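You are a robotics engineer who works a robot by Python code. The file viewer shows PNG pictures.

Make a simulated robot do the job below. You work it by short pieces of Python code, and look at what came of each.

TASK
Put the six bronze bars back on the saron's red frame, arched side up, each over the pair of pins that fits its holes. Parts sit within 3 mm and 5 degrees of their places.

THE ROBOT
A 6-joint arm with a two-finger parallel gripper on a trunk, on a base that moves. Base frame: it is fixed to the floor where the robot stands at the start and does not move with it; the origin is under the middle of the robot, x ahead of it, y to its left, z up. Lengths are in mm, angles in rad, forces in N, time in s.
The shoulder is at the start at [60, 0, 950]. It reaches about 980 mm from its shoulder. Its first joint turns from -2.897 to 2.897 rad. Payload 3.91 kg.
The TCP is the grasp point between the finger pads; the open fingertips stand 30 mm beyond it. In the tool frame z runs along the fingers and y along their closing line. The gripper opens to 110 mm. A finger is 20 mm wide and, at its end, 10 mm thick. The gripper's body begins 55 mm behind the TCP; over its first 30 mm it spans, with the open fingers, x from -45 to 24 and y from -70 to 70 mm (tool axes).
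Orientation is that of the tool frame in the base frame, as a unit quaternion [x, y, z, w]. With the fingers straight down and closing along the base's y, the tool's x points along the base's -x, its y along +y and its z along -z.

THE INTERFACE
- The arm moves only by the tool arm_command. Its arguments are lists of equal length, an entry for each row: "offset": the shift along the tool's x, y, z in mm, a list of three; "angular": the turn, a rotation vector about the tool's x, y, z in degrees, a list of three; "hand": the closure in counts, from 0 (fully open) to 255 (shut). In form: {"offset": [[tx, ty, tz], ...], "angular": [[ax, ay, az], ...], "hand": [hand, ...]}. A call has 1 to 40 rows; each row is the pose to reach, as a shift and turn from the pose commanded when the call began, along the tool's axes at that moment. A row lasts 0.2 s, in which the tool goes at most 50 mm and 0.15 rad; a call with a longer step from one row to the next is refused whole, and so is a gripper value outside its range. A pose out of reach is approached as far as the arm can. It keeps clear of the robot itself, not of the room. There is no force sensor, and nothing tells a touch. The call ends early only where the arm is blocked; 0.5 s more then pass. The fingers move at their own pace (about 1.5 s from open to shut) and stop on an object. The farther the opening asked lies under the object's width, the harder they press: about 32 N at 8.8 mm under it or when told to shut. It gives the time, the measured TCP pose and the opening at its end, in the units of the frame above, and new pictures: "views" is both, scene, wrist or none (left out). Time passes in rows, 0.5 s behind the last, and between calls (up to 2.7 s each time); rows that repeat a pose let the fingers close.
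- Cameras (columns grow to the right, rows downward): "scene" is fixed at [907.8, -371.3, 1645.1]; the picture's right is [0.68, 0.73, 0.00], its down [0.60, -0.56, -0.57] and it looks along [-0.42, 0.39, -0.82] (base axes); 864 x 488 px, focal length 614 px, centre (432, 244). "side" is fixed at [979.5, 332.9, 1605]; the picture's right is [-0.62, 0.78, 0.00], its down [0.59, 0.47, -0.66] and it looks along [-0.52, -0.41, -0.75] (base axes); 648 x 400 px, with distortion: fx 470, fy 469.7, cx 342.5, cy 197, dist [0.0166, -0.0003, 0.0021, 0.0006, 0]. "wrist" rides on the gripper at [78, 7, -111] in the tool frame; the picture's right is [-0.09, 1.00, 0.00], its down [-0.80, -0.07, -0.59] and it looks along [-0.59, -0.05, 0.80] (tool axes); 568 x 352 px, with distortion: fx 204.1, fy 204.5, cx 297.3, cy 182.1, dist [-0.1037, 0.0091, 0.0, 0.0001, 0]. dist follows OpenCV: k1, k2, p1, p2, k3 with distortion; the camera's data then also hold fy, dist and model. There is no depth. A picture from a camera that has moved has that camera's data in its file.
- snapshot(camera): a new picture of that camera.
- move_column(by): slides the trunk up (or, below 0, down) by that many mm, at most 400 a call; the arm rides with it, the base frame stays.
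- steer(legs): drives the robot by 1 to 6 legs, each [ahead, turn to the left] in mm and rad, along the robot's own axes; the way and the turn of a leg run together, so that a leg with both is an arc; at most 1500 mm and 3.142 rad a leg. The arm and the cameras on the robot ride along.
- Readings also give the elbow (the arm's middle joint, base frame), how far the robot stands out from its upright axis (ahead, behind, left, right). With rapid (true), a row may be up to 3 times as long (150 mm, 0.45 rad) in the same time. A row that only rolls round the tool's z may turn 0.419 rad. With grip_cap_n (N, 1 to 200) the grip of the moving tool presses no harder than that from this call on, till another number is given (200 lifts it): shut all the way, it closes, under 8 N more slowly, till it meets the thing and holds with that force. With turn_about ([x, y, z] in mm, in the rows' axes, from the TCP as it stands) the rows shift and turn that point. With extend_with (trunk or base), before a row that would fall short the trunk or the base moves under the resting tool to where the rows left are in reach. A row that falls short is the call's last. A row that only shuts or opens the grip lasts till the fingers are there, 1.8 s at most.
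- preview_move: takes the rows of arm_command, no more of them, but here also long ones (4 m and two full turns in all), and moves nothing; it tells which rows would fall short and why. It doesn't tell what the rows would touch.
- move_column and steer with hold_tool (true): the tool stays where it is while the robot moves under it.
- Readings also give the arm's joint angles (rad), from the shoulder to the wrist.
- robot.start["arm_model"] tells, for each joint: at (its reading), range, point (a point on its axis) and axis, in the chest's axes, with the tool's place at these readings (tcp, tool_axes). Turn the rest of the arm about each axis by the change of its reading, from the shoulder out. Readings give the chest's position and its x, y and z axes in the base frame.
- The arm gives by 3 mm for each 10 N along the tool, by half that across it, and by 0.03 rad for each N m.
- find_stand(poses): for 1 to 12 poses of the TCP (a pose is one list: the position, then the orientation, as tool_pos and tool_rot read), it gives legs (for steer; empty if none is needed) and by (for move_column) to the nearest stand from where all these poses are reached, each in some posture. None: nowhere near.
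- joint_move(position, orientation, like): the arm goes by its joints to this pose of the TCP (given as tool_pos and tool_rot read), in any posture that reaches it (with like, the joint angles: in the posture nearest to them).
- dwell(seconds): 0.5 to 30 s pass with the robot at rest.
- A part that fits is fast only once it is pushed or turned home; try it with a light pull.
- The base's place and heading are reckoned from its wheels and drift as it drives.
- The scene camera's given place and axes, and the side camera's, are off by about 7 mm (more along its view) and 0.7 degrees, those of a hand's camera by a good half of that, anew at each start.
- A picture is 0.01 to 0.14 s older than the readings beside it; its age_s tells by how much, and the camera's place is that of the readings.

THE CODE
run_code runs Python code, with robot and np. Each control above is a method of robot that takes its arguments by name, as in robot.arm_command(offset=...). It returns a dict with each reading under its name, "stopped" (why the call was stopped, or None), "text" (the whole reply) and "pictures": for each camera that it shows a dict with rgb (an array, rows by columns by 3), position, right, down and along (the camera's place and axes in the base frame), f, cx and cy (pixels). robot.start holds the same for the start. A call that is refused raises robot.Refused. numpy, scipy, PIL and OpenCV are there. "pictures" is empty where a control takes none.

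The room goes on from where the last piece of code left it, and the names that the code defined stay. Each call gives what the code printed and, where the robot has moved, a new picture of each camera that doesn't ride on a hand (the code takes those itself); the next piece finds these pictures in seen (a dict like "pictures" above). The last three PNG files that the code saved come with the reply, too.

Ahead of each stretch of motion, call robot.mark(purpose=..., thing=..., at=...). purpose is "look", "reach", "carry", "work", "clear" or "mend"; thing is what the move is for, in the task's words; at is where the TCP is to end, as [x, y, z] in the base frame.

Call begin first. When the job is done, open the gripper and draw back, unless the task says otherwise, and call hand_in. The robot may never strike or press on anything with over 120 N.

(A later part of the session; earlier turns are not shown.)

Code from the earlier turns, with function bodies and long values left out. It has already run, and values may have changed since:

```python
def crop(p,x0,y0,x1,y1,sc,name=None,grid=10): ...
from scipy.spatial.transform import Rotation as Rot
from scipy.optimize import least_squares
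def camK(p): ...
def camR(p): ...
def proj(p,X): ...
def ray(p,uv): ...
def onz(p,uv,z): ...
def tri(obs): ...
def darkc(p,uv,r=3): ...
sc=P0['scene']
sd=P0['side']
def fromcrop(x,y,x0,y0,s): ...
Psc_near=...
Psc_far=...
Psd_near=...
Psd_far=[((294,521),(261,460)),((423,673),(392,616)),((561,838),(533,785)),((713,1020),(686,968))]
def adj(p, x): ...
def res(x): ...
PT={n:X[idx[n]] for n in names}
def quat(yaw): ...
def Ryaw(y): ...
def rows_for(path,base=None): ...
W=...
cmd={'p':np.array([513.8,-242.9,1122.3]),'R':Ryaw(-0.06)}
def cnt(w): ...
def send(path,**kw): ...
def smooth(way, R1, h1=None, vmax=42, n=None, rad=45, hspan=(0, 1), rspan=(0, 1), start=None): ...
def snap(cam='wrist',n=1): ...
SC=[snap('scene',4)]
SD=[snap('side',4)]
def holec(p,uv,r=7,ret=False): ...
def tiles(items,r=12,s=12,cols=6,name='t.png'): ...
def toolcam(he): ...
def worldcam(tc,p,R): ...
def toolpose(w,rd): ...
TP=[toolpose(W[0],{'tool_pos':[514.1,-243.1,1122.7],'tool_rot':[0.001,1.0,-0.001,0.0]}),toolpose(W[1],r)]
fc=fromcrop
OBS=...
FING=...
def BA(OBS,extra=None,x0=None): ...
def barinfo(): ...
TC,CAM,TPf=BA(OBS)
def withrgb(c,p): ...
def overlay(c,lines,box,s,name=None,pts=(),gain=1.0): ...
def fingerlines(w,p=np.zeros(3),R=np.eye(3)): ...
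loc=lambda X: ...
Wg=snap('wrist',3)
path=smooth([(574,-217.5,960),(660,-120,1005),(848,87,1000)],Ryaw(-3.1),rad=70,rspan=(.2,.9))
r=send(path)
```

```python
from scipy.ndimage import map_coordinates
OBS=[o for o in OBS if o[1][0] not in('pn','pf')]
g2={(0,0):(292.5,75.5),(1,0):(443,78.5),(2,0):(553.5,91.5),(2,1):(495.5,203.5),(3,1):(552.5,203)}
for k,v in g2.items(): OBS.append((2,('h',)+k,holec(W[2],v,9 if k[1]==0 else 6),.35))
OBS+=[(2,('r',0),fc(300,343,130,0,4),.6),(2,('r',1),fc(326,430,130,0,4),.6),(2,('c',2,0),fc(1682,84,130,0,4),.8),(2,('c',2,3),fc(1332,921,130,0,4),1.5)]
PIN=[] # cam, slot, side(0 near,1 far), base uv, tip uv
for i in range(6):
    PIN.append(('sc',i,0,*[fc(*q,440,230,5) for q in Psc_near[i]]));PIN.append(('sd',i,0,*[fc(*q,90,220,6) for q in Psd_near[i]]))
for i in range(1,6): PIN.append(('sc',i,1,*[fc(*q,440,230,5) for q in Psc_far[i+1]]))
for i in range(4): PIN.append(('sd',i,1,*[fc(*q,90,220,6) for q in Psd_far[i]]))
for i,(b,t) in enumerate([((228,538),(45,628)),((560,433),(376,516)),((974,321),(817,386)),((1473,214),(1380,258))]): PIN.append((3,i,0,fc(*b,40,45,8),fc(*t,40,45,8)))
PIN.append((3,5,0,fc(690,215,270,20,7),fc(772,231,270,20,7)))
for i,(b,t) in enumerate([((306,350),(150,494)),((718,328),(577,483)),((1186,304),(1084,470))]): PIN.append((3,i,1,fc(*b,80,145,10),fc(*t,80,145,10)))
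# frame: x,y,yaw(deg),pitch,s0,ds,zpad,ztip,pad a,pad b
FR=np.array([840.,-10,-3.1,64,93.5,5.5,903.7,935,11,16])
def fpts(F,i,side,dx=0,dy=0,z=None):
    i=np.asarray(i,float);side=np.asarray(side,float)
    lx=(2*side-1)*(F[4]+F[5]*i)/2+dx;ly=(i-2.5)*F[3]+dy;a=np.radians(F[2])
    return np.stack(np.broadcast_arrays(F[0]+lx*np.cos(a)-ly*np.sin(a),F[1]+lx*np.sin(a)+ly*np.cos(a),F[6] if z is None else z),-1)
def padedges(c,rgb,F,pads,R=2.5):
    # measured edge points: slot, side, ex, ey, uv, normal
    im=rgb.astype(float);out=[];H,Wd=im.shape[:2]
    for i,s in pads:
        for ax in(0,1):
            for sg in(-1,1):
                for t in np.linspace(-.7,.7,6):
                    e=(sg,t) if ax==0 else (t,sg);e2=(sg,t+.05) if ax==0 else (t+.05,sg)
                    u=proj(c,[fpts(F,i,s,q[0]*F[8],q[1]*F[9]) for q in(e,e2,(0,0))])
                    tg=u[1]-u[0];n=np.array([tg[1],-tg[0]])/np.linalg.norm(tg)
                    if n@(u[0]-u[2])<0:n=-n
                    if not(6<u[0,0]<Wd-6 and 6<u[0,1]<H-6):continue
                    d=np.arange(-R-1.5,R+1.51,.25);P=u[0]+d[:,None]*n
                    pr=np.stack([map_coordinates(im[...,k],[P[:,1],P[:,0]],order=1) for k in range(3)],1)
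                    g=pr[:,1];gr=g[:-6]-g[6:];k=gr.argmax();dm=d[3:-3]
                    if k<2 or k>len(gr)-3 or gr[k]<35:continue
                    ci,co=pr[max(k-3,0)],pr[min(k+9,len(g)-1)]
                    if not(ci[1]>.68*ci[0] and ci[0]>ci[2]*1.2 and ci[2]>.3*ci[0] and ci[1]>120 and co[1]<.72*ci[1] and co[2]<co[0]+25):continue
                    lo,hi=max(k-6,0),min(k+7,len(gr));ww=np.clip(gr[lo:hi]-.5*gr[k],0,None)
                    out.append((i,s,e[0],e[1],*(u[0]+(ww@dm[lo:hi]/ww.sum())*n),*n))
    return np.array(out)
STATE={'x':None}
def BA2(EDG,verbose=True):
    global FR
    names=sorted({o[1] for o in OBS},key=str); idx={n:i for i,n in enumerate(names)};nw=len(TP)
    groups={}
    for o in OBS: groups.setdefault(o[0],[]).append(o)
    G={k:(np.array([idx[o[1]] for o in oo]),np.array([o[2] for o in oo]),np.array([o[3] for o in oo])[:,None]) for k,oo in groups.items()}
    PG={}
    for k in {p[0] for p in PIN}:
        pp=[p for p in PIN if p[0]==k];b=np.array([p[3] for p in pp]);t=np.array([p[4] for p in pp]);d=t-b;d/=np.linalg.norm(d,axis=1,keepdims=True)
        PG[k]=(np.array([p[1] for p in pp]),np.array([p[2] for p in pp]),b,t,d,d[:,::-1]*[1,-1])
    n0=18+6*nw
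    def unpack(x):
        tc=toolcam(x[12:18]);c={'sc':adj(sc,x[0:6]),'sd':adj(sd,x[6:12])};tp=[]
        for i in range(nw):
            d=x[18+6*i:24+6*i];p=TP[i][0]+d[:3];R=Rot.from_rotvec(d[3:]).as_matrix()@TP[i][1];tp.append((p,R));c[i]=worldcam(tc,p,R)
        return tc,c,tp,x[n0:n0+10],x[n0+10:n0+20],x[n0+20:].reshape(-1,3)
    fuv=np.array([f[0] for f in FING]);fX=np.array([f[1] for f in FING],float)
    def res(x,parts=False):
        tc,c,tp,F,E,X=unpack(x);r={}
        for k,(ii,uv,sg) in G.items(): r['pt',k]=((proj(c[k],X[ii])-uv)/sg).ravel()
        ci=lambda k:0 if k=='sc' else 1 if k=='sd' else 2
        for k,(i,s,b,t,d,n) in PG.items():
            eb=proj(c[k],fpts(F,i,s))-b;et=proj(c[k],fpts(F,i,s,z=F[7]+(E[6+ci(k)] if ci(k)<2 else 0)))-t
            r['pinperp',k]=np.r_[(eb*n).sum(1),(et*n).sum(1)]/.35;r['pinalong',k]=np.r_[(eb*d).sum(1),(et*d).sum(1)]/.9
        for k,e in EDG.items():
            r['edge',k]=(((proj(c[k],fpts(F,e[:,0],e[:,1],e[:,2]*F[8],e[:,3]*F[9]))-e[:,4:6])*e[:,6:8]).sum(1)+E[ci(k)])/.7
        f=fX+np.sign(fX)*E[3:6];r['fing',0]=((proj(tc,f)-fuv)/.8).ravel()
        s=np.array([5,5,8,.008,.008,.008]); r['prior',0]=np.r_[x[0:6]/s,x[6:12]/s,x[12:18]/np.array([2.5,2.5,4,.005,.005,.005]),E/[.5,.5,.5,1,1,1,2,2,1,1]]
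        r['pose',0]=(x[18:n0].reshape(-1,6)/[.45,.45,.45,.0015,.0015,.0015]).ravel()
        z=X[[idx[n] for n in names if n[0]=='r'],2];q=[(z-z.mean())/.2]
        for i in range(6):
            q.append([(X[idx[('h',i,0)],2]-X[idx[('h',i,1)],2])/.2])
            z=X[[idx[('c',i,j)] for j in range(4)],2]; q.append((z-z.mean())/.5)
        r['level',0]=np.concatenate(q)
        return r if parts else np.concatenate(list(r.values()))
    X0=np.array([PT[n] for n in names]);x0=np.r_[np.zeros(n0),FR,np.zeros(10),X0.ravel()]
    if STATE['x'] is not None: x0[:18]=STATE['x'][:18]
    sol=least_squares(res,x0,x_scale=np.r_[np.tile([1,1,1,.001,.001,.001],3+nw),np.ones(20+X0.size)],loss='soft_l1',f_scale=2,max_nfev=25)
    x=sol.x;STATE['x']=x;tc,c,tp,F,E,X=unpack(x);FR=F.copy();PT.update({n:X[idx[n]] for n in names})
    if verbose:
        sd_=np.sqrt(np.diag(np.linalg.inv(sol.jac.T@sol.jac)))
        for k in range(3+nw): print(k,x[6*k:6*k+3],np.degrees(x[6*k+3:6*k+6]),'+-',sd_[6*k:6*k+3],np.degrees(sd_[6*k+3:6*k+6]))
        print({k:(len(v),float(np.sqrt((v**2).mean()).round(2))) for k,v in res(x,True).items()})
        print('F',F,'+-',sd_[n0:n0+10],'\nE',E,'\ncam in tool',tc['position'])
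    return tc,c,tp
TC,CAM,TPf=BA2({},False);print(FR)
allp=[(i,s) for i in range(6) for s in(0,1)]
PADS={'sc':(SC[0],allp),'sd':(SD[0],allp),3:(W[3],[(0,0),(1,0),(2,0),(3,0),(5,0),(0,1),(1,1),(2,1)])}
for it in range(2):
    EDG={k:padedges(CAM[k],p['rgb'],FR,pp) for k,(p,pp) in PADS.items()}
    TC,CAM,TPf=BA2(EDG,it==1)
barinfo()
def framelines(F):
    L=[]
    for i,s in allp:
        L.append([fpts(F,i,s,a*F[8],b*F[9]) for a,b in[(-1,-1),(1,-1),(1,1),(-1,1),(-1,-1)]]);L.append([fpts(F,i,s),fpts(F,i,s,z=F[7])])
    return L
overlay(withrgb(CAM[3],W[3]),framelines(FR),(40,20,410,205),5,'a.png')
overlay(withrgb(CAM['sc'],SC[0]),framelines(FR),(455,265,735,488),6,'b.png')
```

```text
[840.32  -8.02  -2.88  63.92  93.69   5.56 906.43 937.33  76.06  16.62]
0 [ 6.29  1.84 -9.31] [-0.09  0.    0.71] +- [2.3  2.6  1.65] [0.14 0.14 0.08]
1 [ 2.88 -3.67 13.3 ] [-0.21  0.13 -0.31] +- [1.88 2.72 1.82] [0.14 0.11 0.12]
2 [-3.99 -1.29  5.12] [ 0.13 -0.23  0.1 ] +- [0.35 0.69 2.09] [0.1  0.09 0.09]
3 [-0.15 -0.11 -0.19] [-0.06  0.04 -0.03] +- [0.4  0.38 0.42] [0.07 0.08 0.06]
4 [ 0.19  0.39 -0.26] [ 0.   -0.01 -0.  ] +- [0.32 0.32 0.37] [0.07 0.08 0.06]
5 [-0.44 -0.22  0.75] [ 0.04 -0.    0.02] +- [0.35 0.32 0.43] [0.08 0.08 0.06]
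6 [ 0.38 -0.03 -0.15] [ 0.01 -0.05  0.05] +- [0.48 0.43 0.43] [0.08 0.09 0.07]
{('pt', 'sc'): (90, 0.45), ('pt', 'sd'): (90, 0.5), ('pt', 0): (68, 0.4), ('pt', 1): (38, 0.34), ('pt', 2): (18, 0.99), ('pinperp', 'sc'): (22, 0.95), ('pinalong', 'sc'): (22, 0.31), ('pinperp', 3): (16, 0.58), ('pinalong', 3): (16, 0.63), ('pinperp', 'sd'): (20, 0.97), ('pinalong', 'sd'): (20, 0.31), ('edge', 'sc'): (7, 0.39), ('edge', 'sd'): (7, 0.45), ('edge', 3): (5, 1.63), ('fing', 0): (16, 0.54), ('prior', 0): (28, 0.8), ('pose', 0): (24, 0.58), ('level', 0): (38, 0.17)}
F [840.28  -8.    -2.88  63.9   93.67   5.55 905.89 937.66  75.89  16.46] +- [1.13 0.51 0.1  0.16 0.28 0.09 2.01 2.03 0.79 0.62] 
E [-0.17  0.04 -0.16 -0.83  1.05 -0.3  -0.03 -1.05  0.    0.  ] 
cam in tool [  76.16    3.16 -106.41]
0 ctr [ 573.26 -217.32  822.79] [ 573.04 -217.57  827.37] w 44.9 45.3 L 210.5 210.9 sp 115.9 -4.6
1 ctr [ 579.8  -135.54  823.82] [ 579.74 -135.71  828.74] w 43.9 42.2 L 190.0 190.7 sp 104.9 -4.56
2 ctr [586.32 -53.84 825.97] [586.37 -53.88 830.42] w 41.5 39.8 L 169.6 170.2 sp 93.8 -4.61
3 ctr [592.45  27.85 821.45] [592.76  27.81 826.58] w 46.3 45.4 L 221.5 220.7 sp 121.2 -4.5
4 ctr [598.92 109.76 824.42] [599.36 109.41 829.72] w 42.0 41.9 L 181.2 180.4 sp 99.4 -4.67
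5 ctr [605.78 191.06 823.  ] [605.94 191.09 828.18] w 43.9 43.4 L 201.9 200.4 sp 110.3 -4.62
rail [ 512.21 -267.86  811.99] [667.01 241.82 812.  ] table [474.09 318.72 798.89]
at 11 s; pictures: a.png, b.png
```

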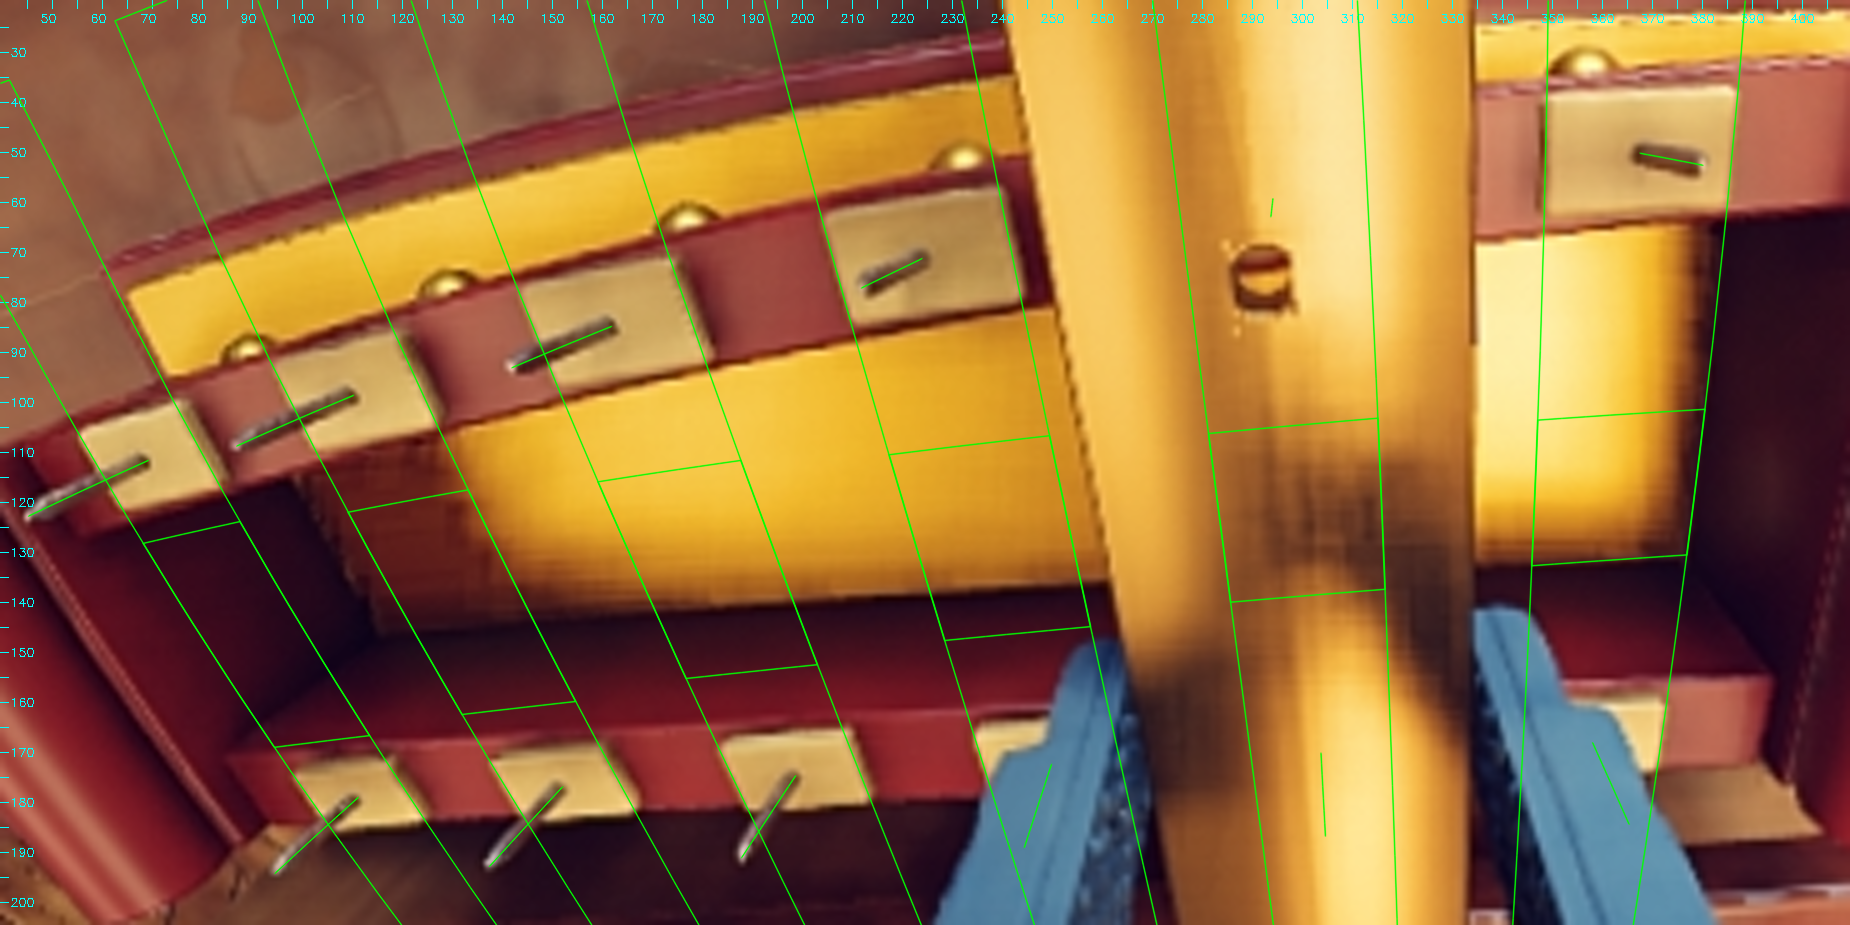

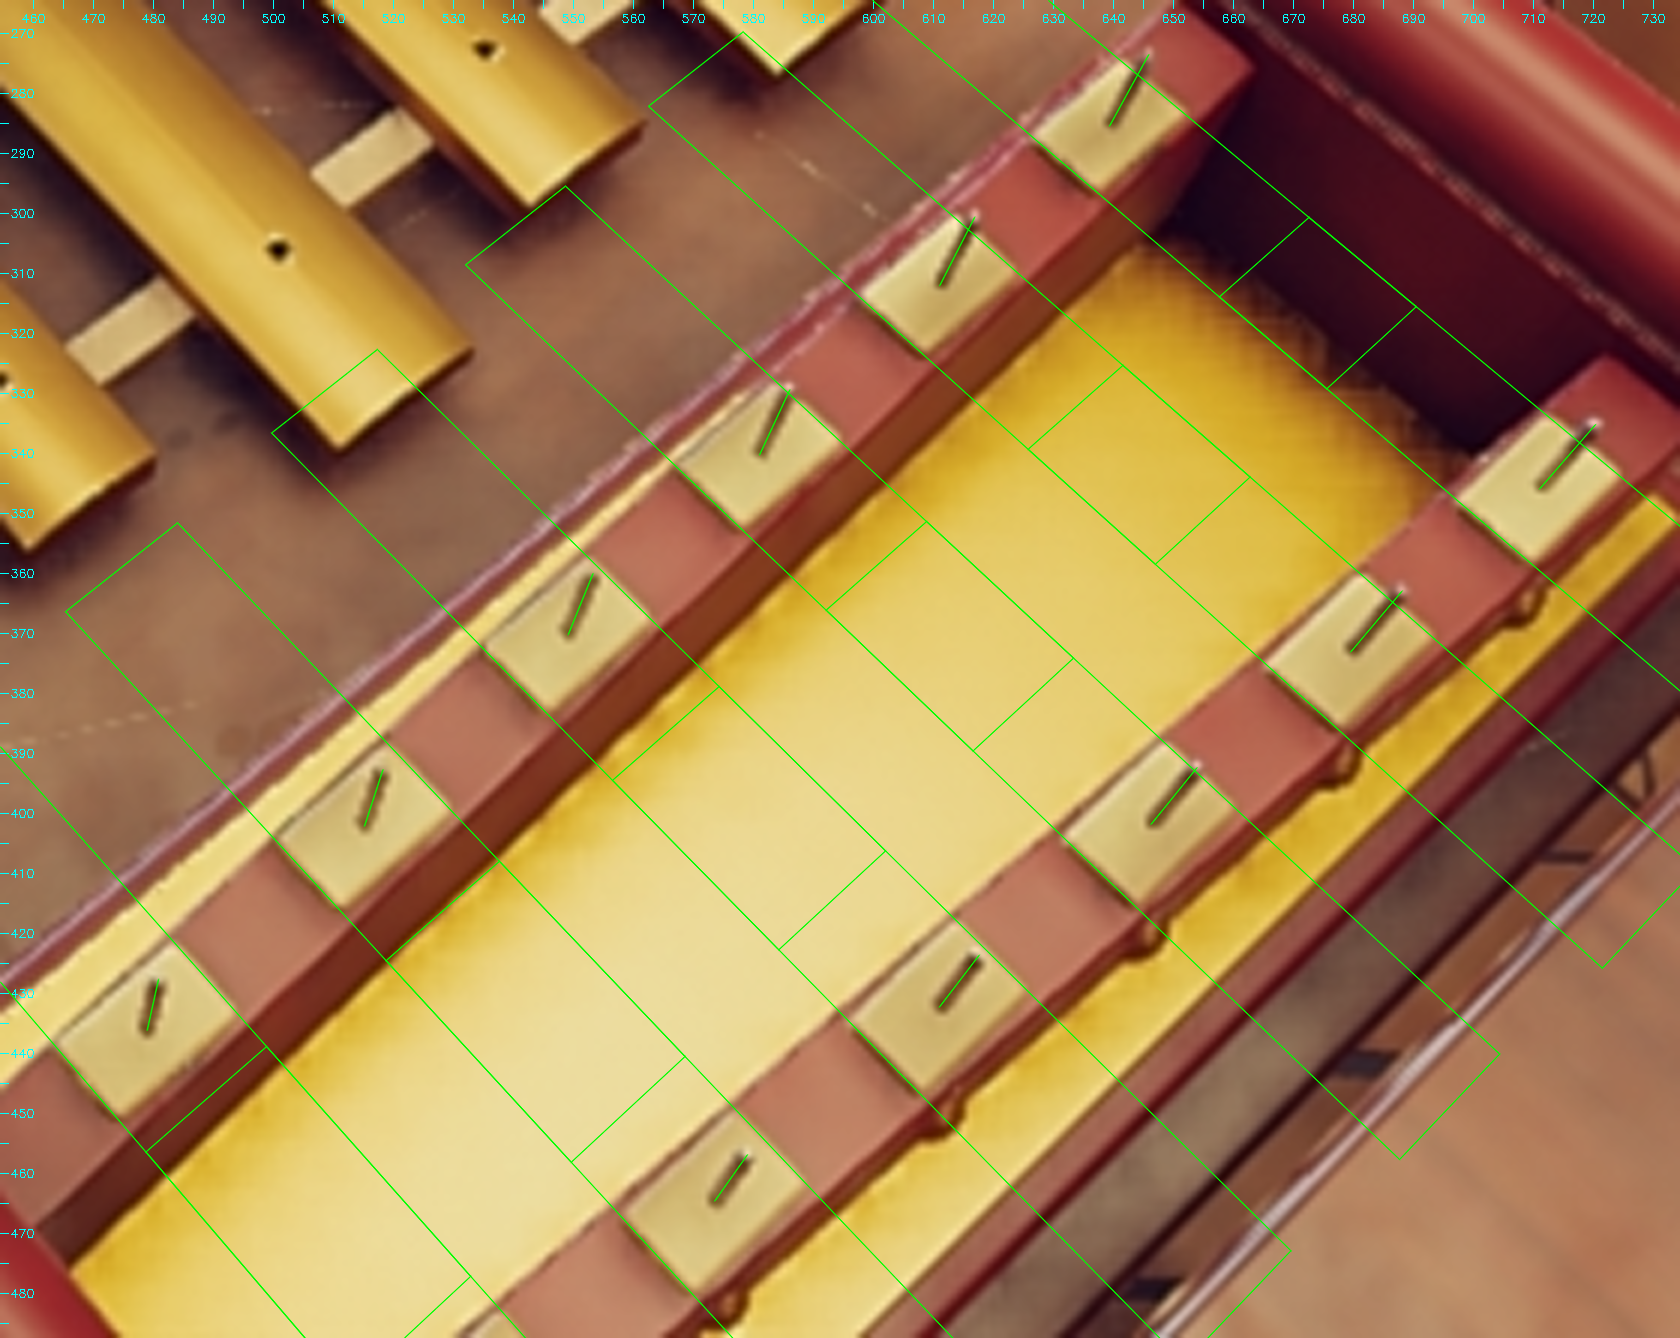

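```python
FR[8:]=[11,16.5]
for it in range(2):
    EDG={k:padedges(CAM[k],p['rgb'],FR,pp) for k,(p,pp) in PADS.items()}
    TC,CAM,TPf=BA2(EDG,it==1)
barinfo()
overlay(withrgb(CAM[3],W[3]),framelines(FR),(40,20,410,205),5,'a.png')
# held bar: edges in the wrist picture
def baredges(p,rows=range(8,136,4),w=45):
    im=p['rgb'].astype(float);out=[]
    for v in rows:
        for sgn in(-1,1):
            # predicted column
            xs=np.linspace(5,110,60);uv=proj(TC,np.stack([xs,np.full(60,sgn*w/2),np.full(60,15.)],1))
            u0=np.interp(v,uv[::-1,1],uv[::-1,0])
            d=np.arange(-6,6.01,.25);U=u0+sgn*d
            g=map_coordinates(im[...,0]*.5+im[...,1]*.5,[np.full(len(d),v),U],order=1)
            gr=g[:-6]-g[6:];k=gr.argmax()
            if k<2 or k>len(gr)-3 or gr[k]<20: continue
            lo,hi=max(k-6,0),min(k+7,len(gr));ww=np.clip(gr[lo:hi]-.5*gr[k],0,None)
            out.append((sgn,u0+sgn*(ww@d[3:-3][lo:hi]/ww.sum()),v))
    return np.array(out)
def toolpl(uv,z):
    return onz(TC,uv,z)
def heldbar(p,ze,zt,w,hole=None,rows=range(8,136,4)):
    e=baredges(p,rows,w);P=toolpl(e[:,1:],ze)
    f=lambda q:P[:,1]-(q[0]+q[1]*P[:,0]+e[:,0]*q[2]/2)
    s=least_squares(f,[0,0,w],loss='cauchy',f_scale=.2)
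    print('edge fit y0 %.2f yaw(tool) %.2f deg width %.2f n %d mad %.2f'%(s.x[0],np.degrees(s.x[1]),s.x[2],len(e),np.median(np.abs(s.fun))))
    if hole is not None:
        h=toolpl(hole,zt)[0];print('hole in tool',h,'axis y there',s.x[0]+s.x[1]*h[0])
        return s.x,h
    return s.x
p2,R2=TPf[2]
ze=((PT[('c',0,0)]+PT[('c',0,2)])/2-p2)@R2;zt=(PT[('h',0,0)]-p2)@R2;print(ze,zt,(PT[('h',0,1)]-p2)@R2,'rail',(PT[('r',0)]-p2)@R2)
heldbar(W[2],ze[2],zt[2],45,holec(W[2],(292.5,75.5),9));heldbar(Wg,ze[2],zt[2],45,holec(Wg,(292.5,75.5),9));heldbar(W[3],ze[2],zt[2],45)
tiles([(p,holec(Wg,(292.5,75.5),9),n) for p,n in[(W[2],'pre'),(Wg,'grip'),(W[3],'carry')]],r=14,s=20,cols=3,name='b.png')
print('pins in tool',(fpts(FR,4,0,z=FR[7])-TPf[3][0])@TPf[3][1],(fpts(FR,4,1,z=FR[7])-TPf[3][0])@TPf[3][1])
print('fit-cmd',TPf[3][0]-cmd['p'],np.degrees((Rot.from_matrix(TPf[3][1])*cmd['R'].inv()).as_rotvec()))
```

```text
0 [ 3.47  4.11 -9.13] [-0.23 -0.18  0.7 ] +- [2.   2.31 1.59] [0.1  0.12 0.08]
1 [ 4.75 -3.18 12.76] [-0.23  0.23 -0.38] +- [1.67 2.4  1.64] [0.11 0.09 0.1 ]
2 [-4.15 -1.3   4.83] [ 0.16 -0.28  0.04] +- [0.33 0.68 2.09] [0.09 0.08 0.09]
3 [-0.18 -0.18 -0.28] [-0.08  0.05 -0.04] +- [0.4  0.38 0.43] [0.07 0.08 0.06]
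4 [ 0.24  0.43 -0.46] [-0.02  0.   -0.01] +- [0.32 0.32 0.37] [0.07 0.08 0.06]
5 [-0.35 -0.14  0.51] [0.02 0.01 0.02] +- [0.33 0.32 0.39] [0.08 0.08 0.06]
6 [ 0.29 -0.08  0.25] [ 0.1  -0.1   0.06] +- [0.46 0.43 0.41] [0.08 0.09 0.07]
{('pt', 'sc'): (90, 0.48), ('pt', 'sd'): (90, 0.52), ('pt', 0): (68, 0.41), ('pt', 1): (38, 0.34), ('pt', 2): (18, 0.99), ('pinperp', 'sc'): (22, 0.94), ('pinalong', 'sc'): (22, 0.44), ('pinperp', 3): (16, 0.64), ('pinalong', 3): (16, 0.85), ('pinperp', 'sd'): (20, 1.04), ('pinalong', 'sd'): (20, 0.28), ('edge', 'sc'): (221, 0.79), ('edge', 'sd'): (206, 0.38), ('edge', 3): (173, 0.54), ('fing', 0): (16, 0.53), ('prior', 0): (28, 0.91), ('pose', 0): (24, 0.66), ('level', 0): (38, 0.17)}
F [840.22  -7.83  -2.92  64.1   93.97   5.55 905.24 937.52   9.46  16.05] +- [1.12 0.47 0.09 0.12 0.22 0.06 1.98 2.02 0.2  0.23] 
E [ 0.51  0.58  0.73 -0.81  1.12 -0.35 -1.33 -1.37  0.    0.  ] 
cam in tool [  76.35    3.02 -106.64]
0 ctr [ 573.25 -217.21  822.86] [ 572.99 -217.51  827.41] w 44.9 45.3 L 210.4 210.8 sp 115.9 -4.65
1 ctr [ 579.78 -135.43  823.72] [ 579.73 -135.59  828.67] w 44.0 42.2 L 190.0 190.7 sp 104.8 -4.63
2 ctr [586.35 -53.63 825.92] [586.43 -53.68 830.44] w 41.5 39.8 L 169.6 170.2 sp 93.8 -4.66
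3 ctr [592.57  28.16 821.43] [592.89  28.11 826.63] w 46.4 45.4 L 221.5 220.6 sp 121.2 -4.56
4 ctr [599.11 110.18 824.46] [599.52 109.83 829.7 ] w 42.1 42.0 L 181.3 180.3 sp 99.4 -4.73
5 ctr [606.05 191.56 823.1 ] [606.2  191.6  828.28] w 43.9 43.5 L 201.9 200.3 sp 110.3 -4.67
rail [ 512.14 -267.67  812.16] [667.34 242.33 812.17] table [475.   319.16 799.94]
[ 0.77  0.63 13.73] [59.06 -0.07  9.44] [-56.83   0.52   8.97] rail [ 57.36 -54.98  24.72]
edge fit y0 0.38 yaw(tool) -0.46 deg width 45.04 n 64 mad 0.10
hole in tool [59.07 -0.07  9.44] axis y there -0.10254112455709491
edge fit y0 -0.07 yaw(tool) -0.30 deg width 45.09 n 64 mad 0.07
hole in tool [59.24 -0.31  9.44] axis y there -0.3816231721519763
edge fit y0 -0.17 yaw(tool) -0.29 deg width 44.83 n 54 mad 0.11
pins in tool [60.28  0.61 62.86] [-55.9    1.21  62.65]
fit-cmd [-0.63  0.16  0.27] [-0.    0.1  -0.12]
at 11 s; pictures: a.png, b.png
```

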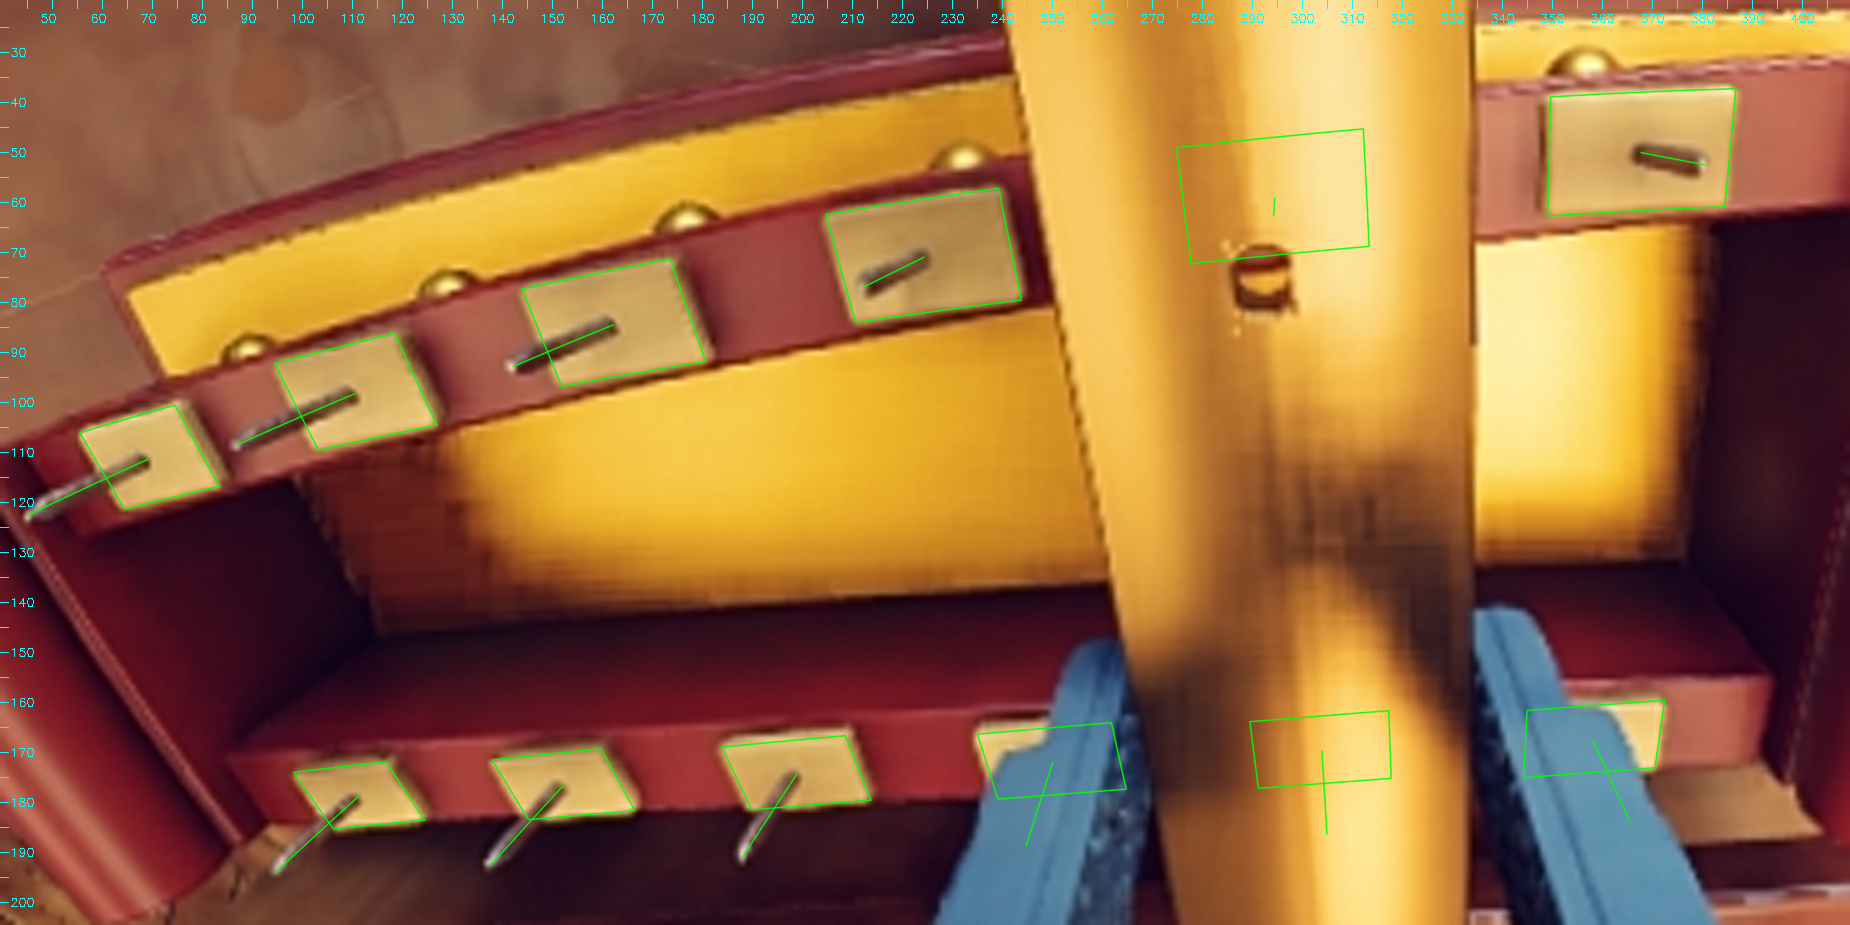

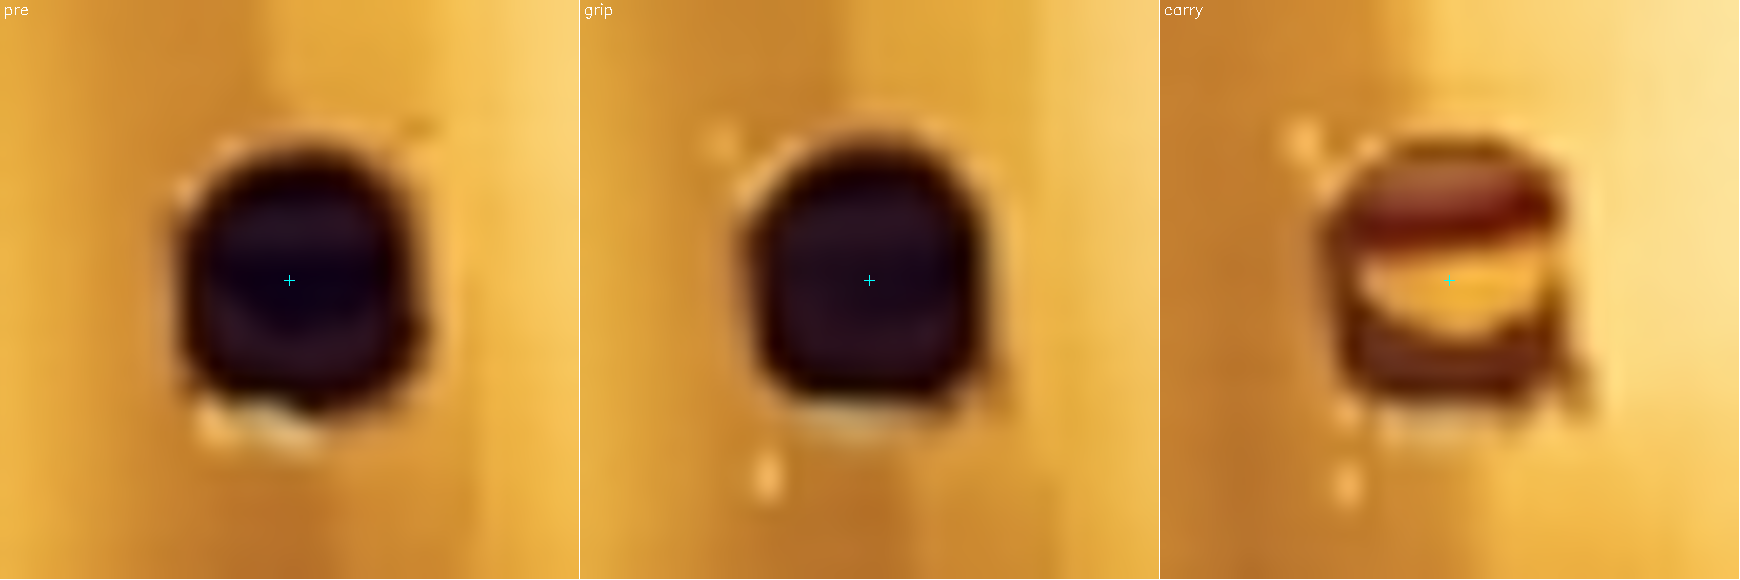

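```python
robot.mark(purpose='carry',thing='bronze bar',at=[847,88,966])
r=send(smooth([(847.0,88.1,966)],Ryaw(-3.1),n=3))
W.append(snap('wrist',3));TP.append(toolpose(W[-1],r));SC.append(snap('scene',2));SD.append(snap('side',2))
def locate(p,tp0,pads,F=None):
    # tool pose from pad edges, with the readings as a prior
    F=FR if F is None else F;E2=STATE['x'][18+6*STATE['nw']+12];d=np.zeros(6)
    pose=lambda d:(tp0[0]+d[:3],Rot.from_rotvec(d[3:]).as_matrix()@tp0[1])
    for it in range(3):
        e=padedges(worldcam(TC,*pose(d)),p['rgb'],F,pads,R=3 if it==0 else 2.5)
        X=fpts(F,e[:,0],e[:,1],e[:,2]*F[8],e[:,3]*F[9])
        f=lambda d:np.r_[(((proj(worldcam(TC,*pose(d)),X)-e[:,4:6])*e[:,6:8]).sum(1)+E2)/1.0,d/[.7,.7,.7,.002,.002,.002]]
        s=least_squares(f,d,x_scale=[1,1,1,.001,.001,.001],loss='soft_l1');d=s.x
    print('locate n',len(e),'rms',np.sqrt((s.fun[:-6]**2).mean()).round(2),'shift',d[:3],np.degrees(d[3:]),'pads',sorted({(int(a),int(b)) for a,b in e[:,:2]}))
    return pose(d)
STATE['nw']=4
pads4=[(1,0),(2,0),(3,0),(5,0),(0,1),(1,1),(2,1)]
tp=locate(W[4],TP[4],pads4)
print('pins in tool',(fpts(FR,4,0,z=FR[7])-tp[0])@tp[1],(fpts(FR,4,1,z=FR[7])-tp[0])@tp[1])
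heldbar(W[4],13.7,9.4,45)
overlay(withrgb(worldcam(TC,*tp),W[4]),framelines(FR),(40,20,440,225),4.6,'a.png')
crop(W[4],276,58,308,92,24,'b.png',grid=5)
crop(SC[-1],570,240,750,410,8,'c.png',grid=5)
print(proj(worldcam(TC,*tp),fpts(FR,4,0,z=FR[7])))
```

```text
t 12.0 stopped None cmd [847.   88.1 966. ] meas [845.9, 87.1, 964.9] d [-1.1 -1.  -1.1] drot [-0.11  0.23 -0.11] w 45.7 chest [172.0, -0.2, 949.3]
locate n 150 rms 0.4 shift [0.09 0.44 0.62] [ 0.05 -0.05  0.13] pads [(0, 1), (1, 0), (1, 1), (2, 0), (2, 1), (3, 0), (5, 0)]
pins in tool [58.63  0.55 28.28] [-57.55   1.02  27.94]
edge fit y0 -0.11 yaw(tool) -0.32 deg width 44.82 n 53 mad 0.11
[[293.96  71.53]]
at 12 s; pictures: scene, side, a.png, b.png, c.png
```

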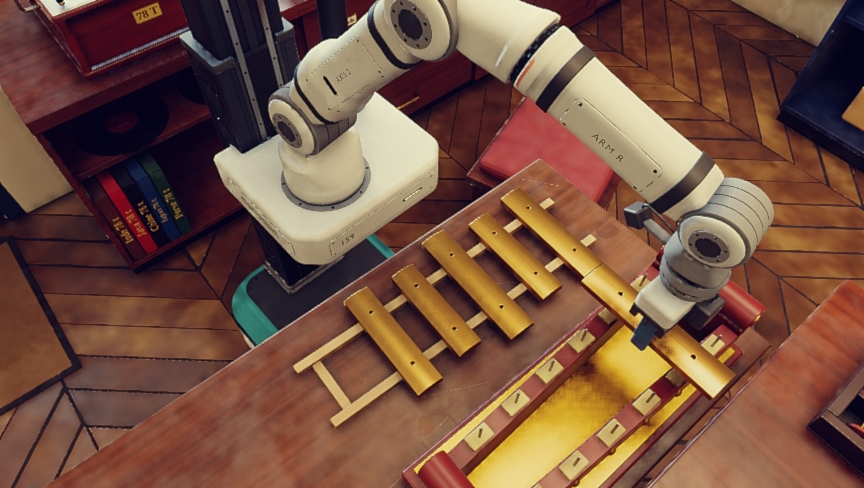

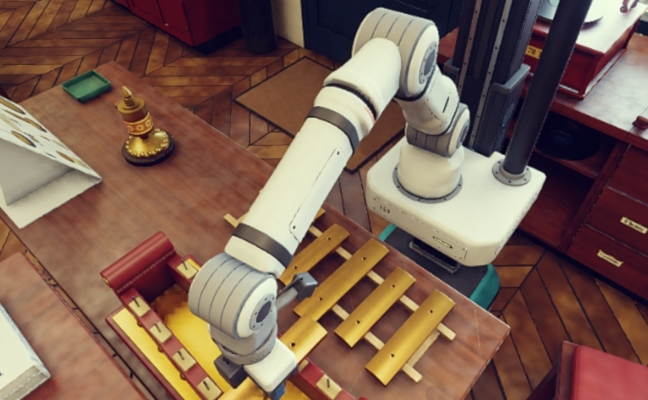

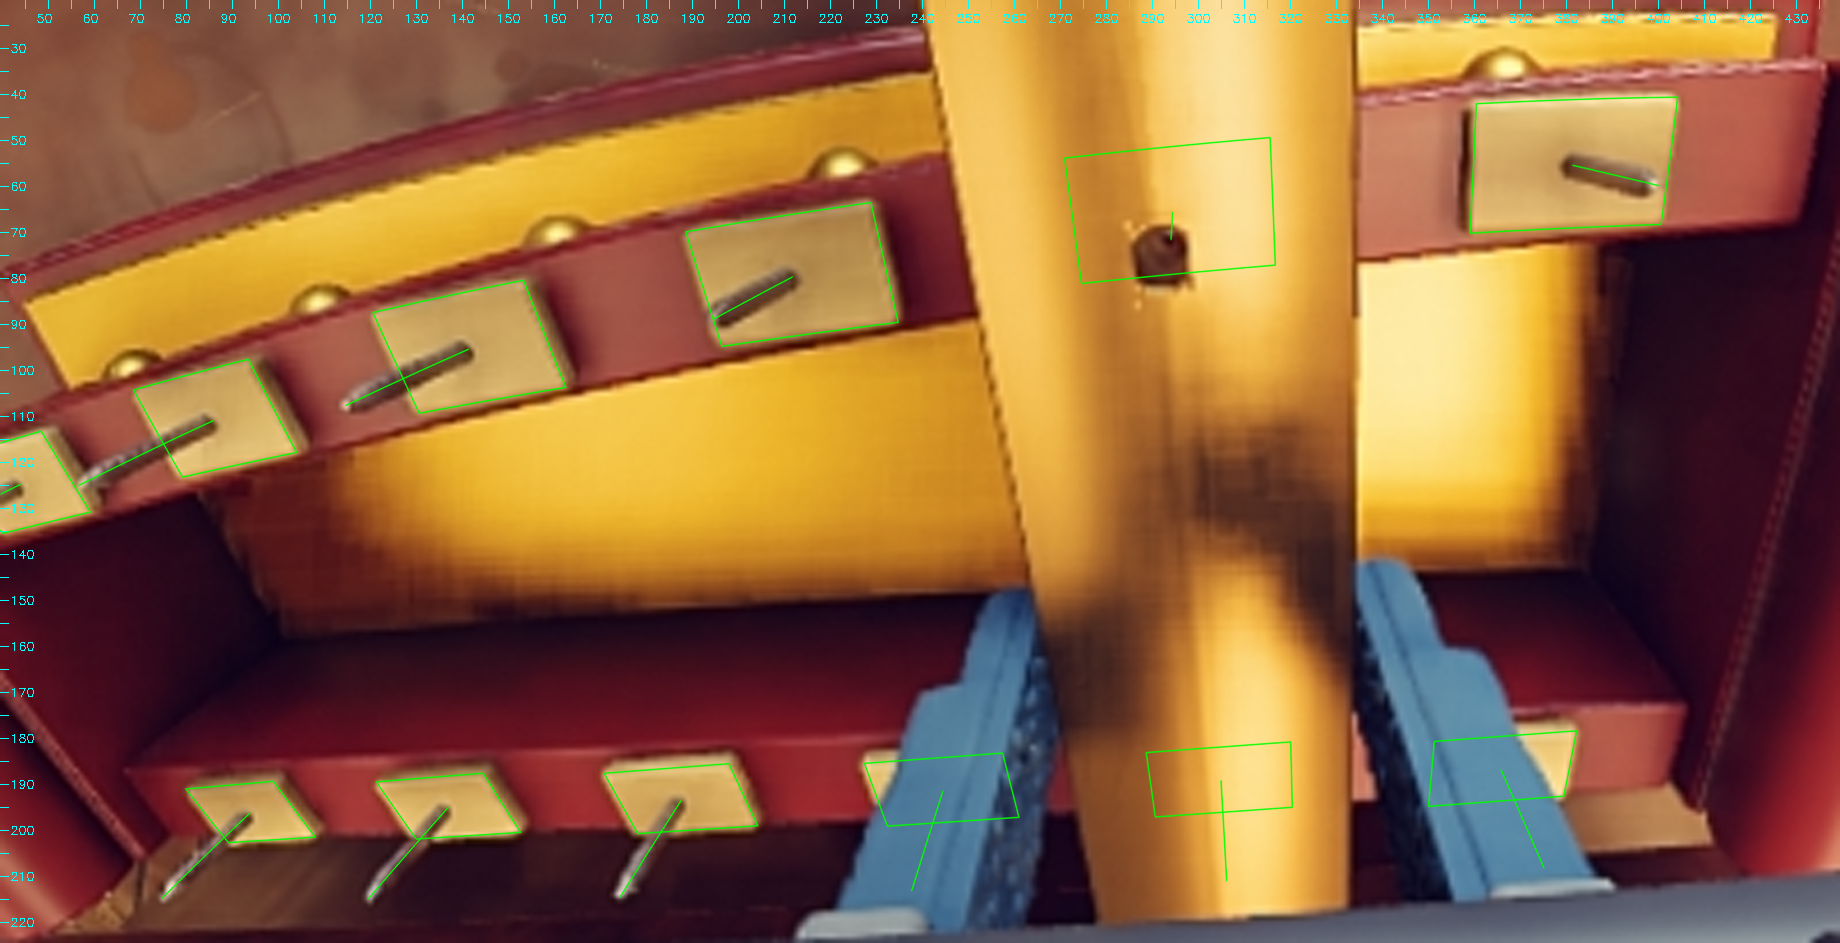

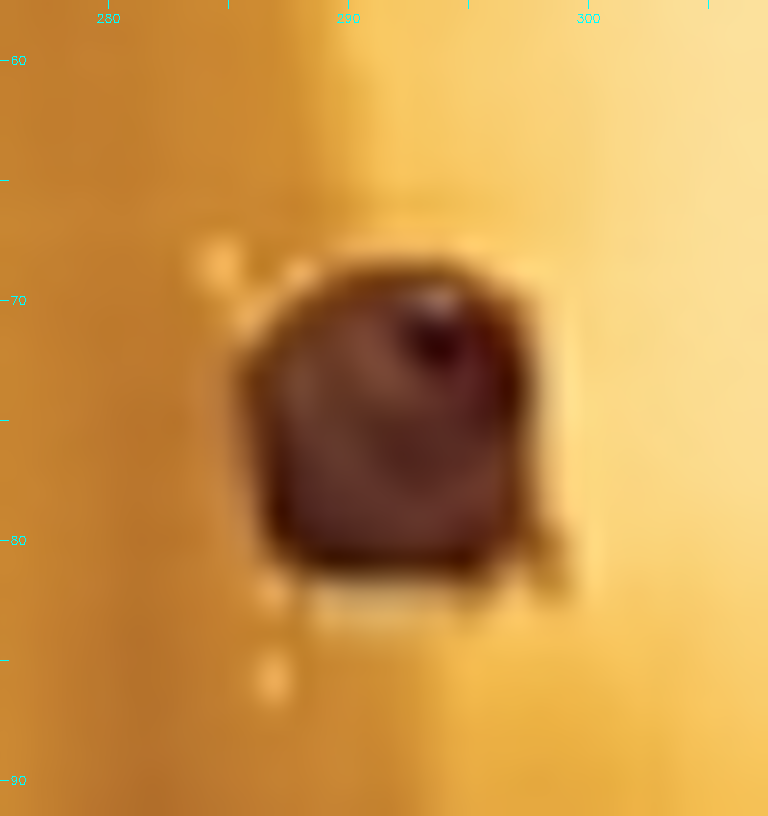

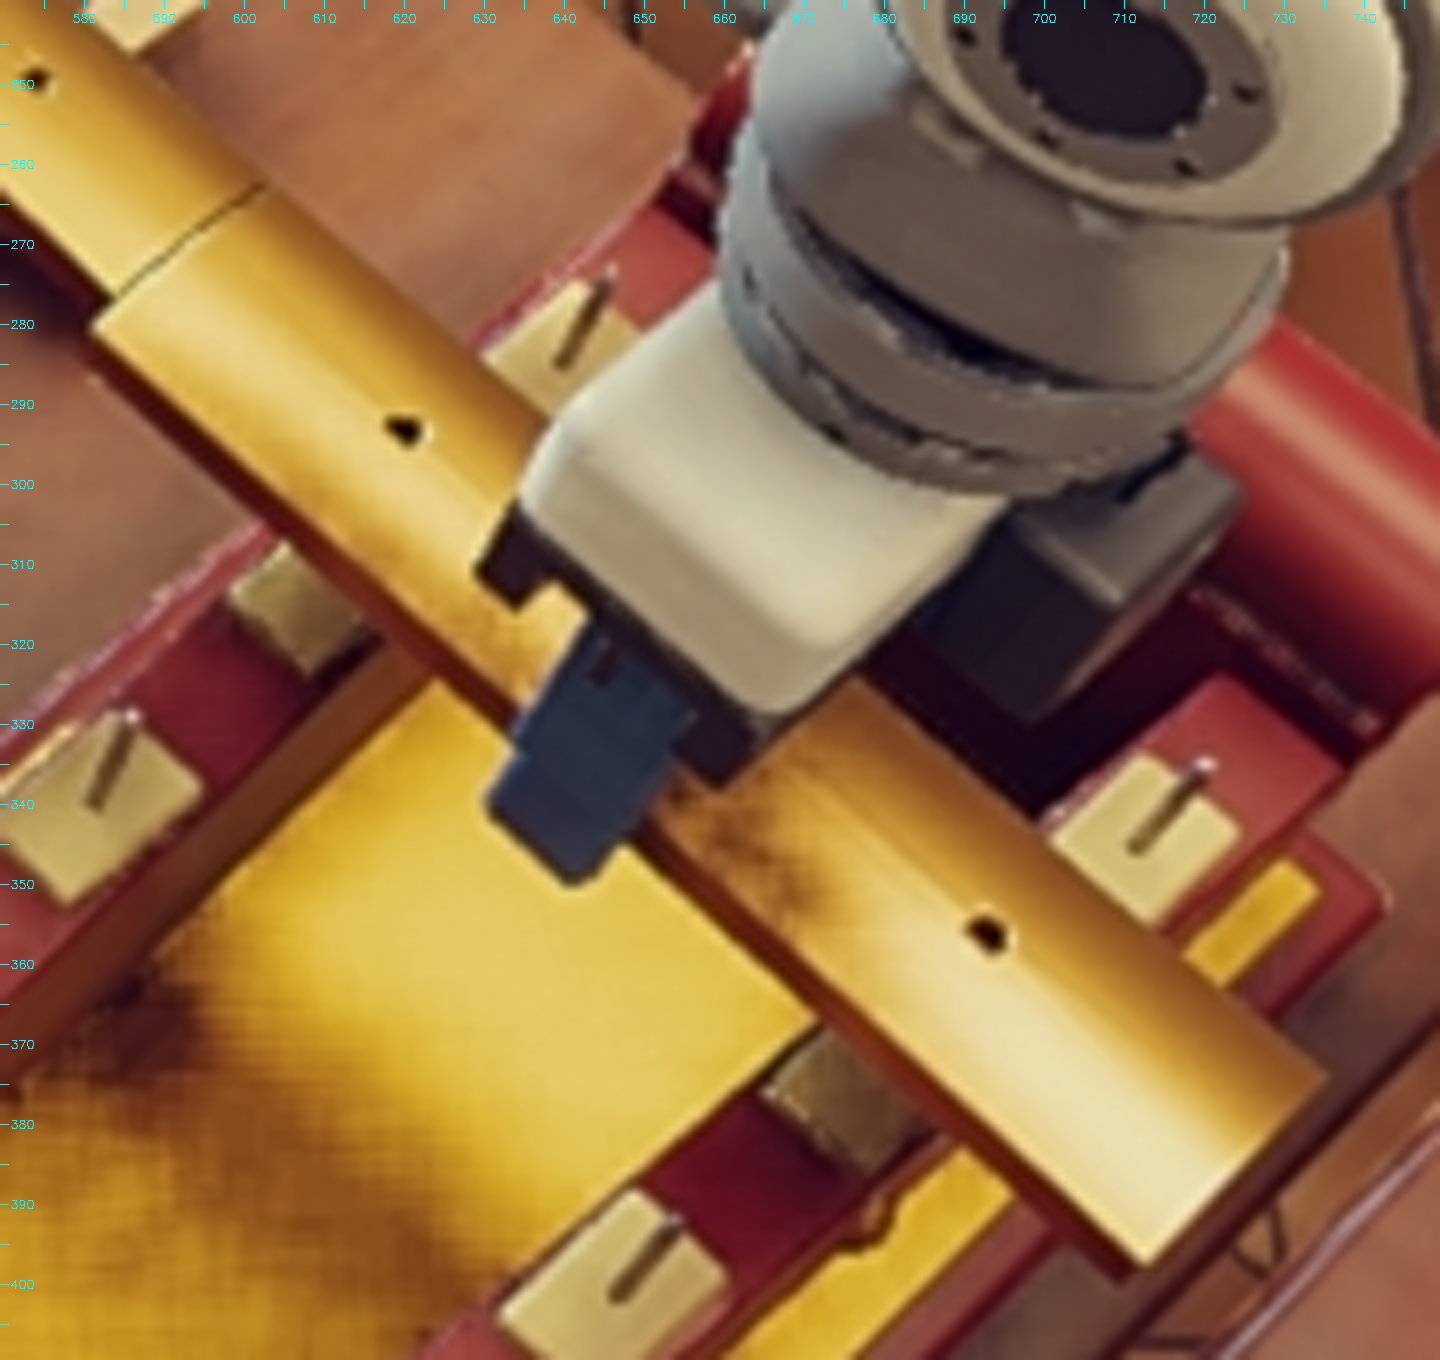

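```python
zh=tp[0][2]-9.3
hs=onz(CAM['sc'],[darkc(SC[-1],(620,293)),darkc(SC[-1],(692.7,356.3))],zh)
err=np.array([fpts(FR,4,0),fpts(FR,4,1)])[:,:2]-hs[:,:2];print('pin - hole by scene',err.ravel())
if np.abs(err).max()<2:
    robot.mark(purpose='carry',thing='bronze bar',at=[847.5,88.9,930])
    r=send([((847.4,88.8,964.5),cmd['R'],255),((847.5,88.9,961),cmd['R'],255),((847.5,88.9,957),cmd['R'],255),((847.5,88.9,953),cmd['R'],255)])
    w=snap('wrist',2);tp=locate(w,toolpose(w,r),pads4)
    print('pins in tool',(fpts(FR,4,0,z=FR[7])-tp[0])@tp[1],(fpts(FR,4,1,z=FR[7])-tp[0])@tp[1])
    heldbar(w,13.7,9.4,45)
    crop(w,276,58,308,92,24,'b.png',grid=5)
```

```text
pin - hole by scene [0.25 1.05 0.47 1.05]
t 13.2 stopped None cmd [847.5  88.9 953. ] meas [847.1, 88.1, 952.3] d [-0.4 -0.8 -0.7] drot [-0.11  0.23 -0.11] w 45.7 chest [172.2, -0.2, 949.3]
locate n 147 rms 0.54 shift [-0.11  0.63  0.05] [ 0.06 -0.09  0.07] pads [(0, 1), (1, 0), (1, 1), (2, 0), (2, 1), (3, 0), (5, 0)]
pins in tool [59.68 -0.74 15.58] [-56.5   -0.23  15.51]
edge fit y0 -0.15 yaw(tool) -0.29 deg width 44.79 n 53 mad 0.10
at 13 s; pictures: scene, side, b.png
```

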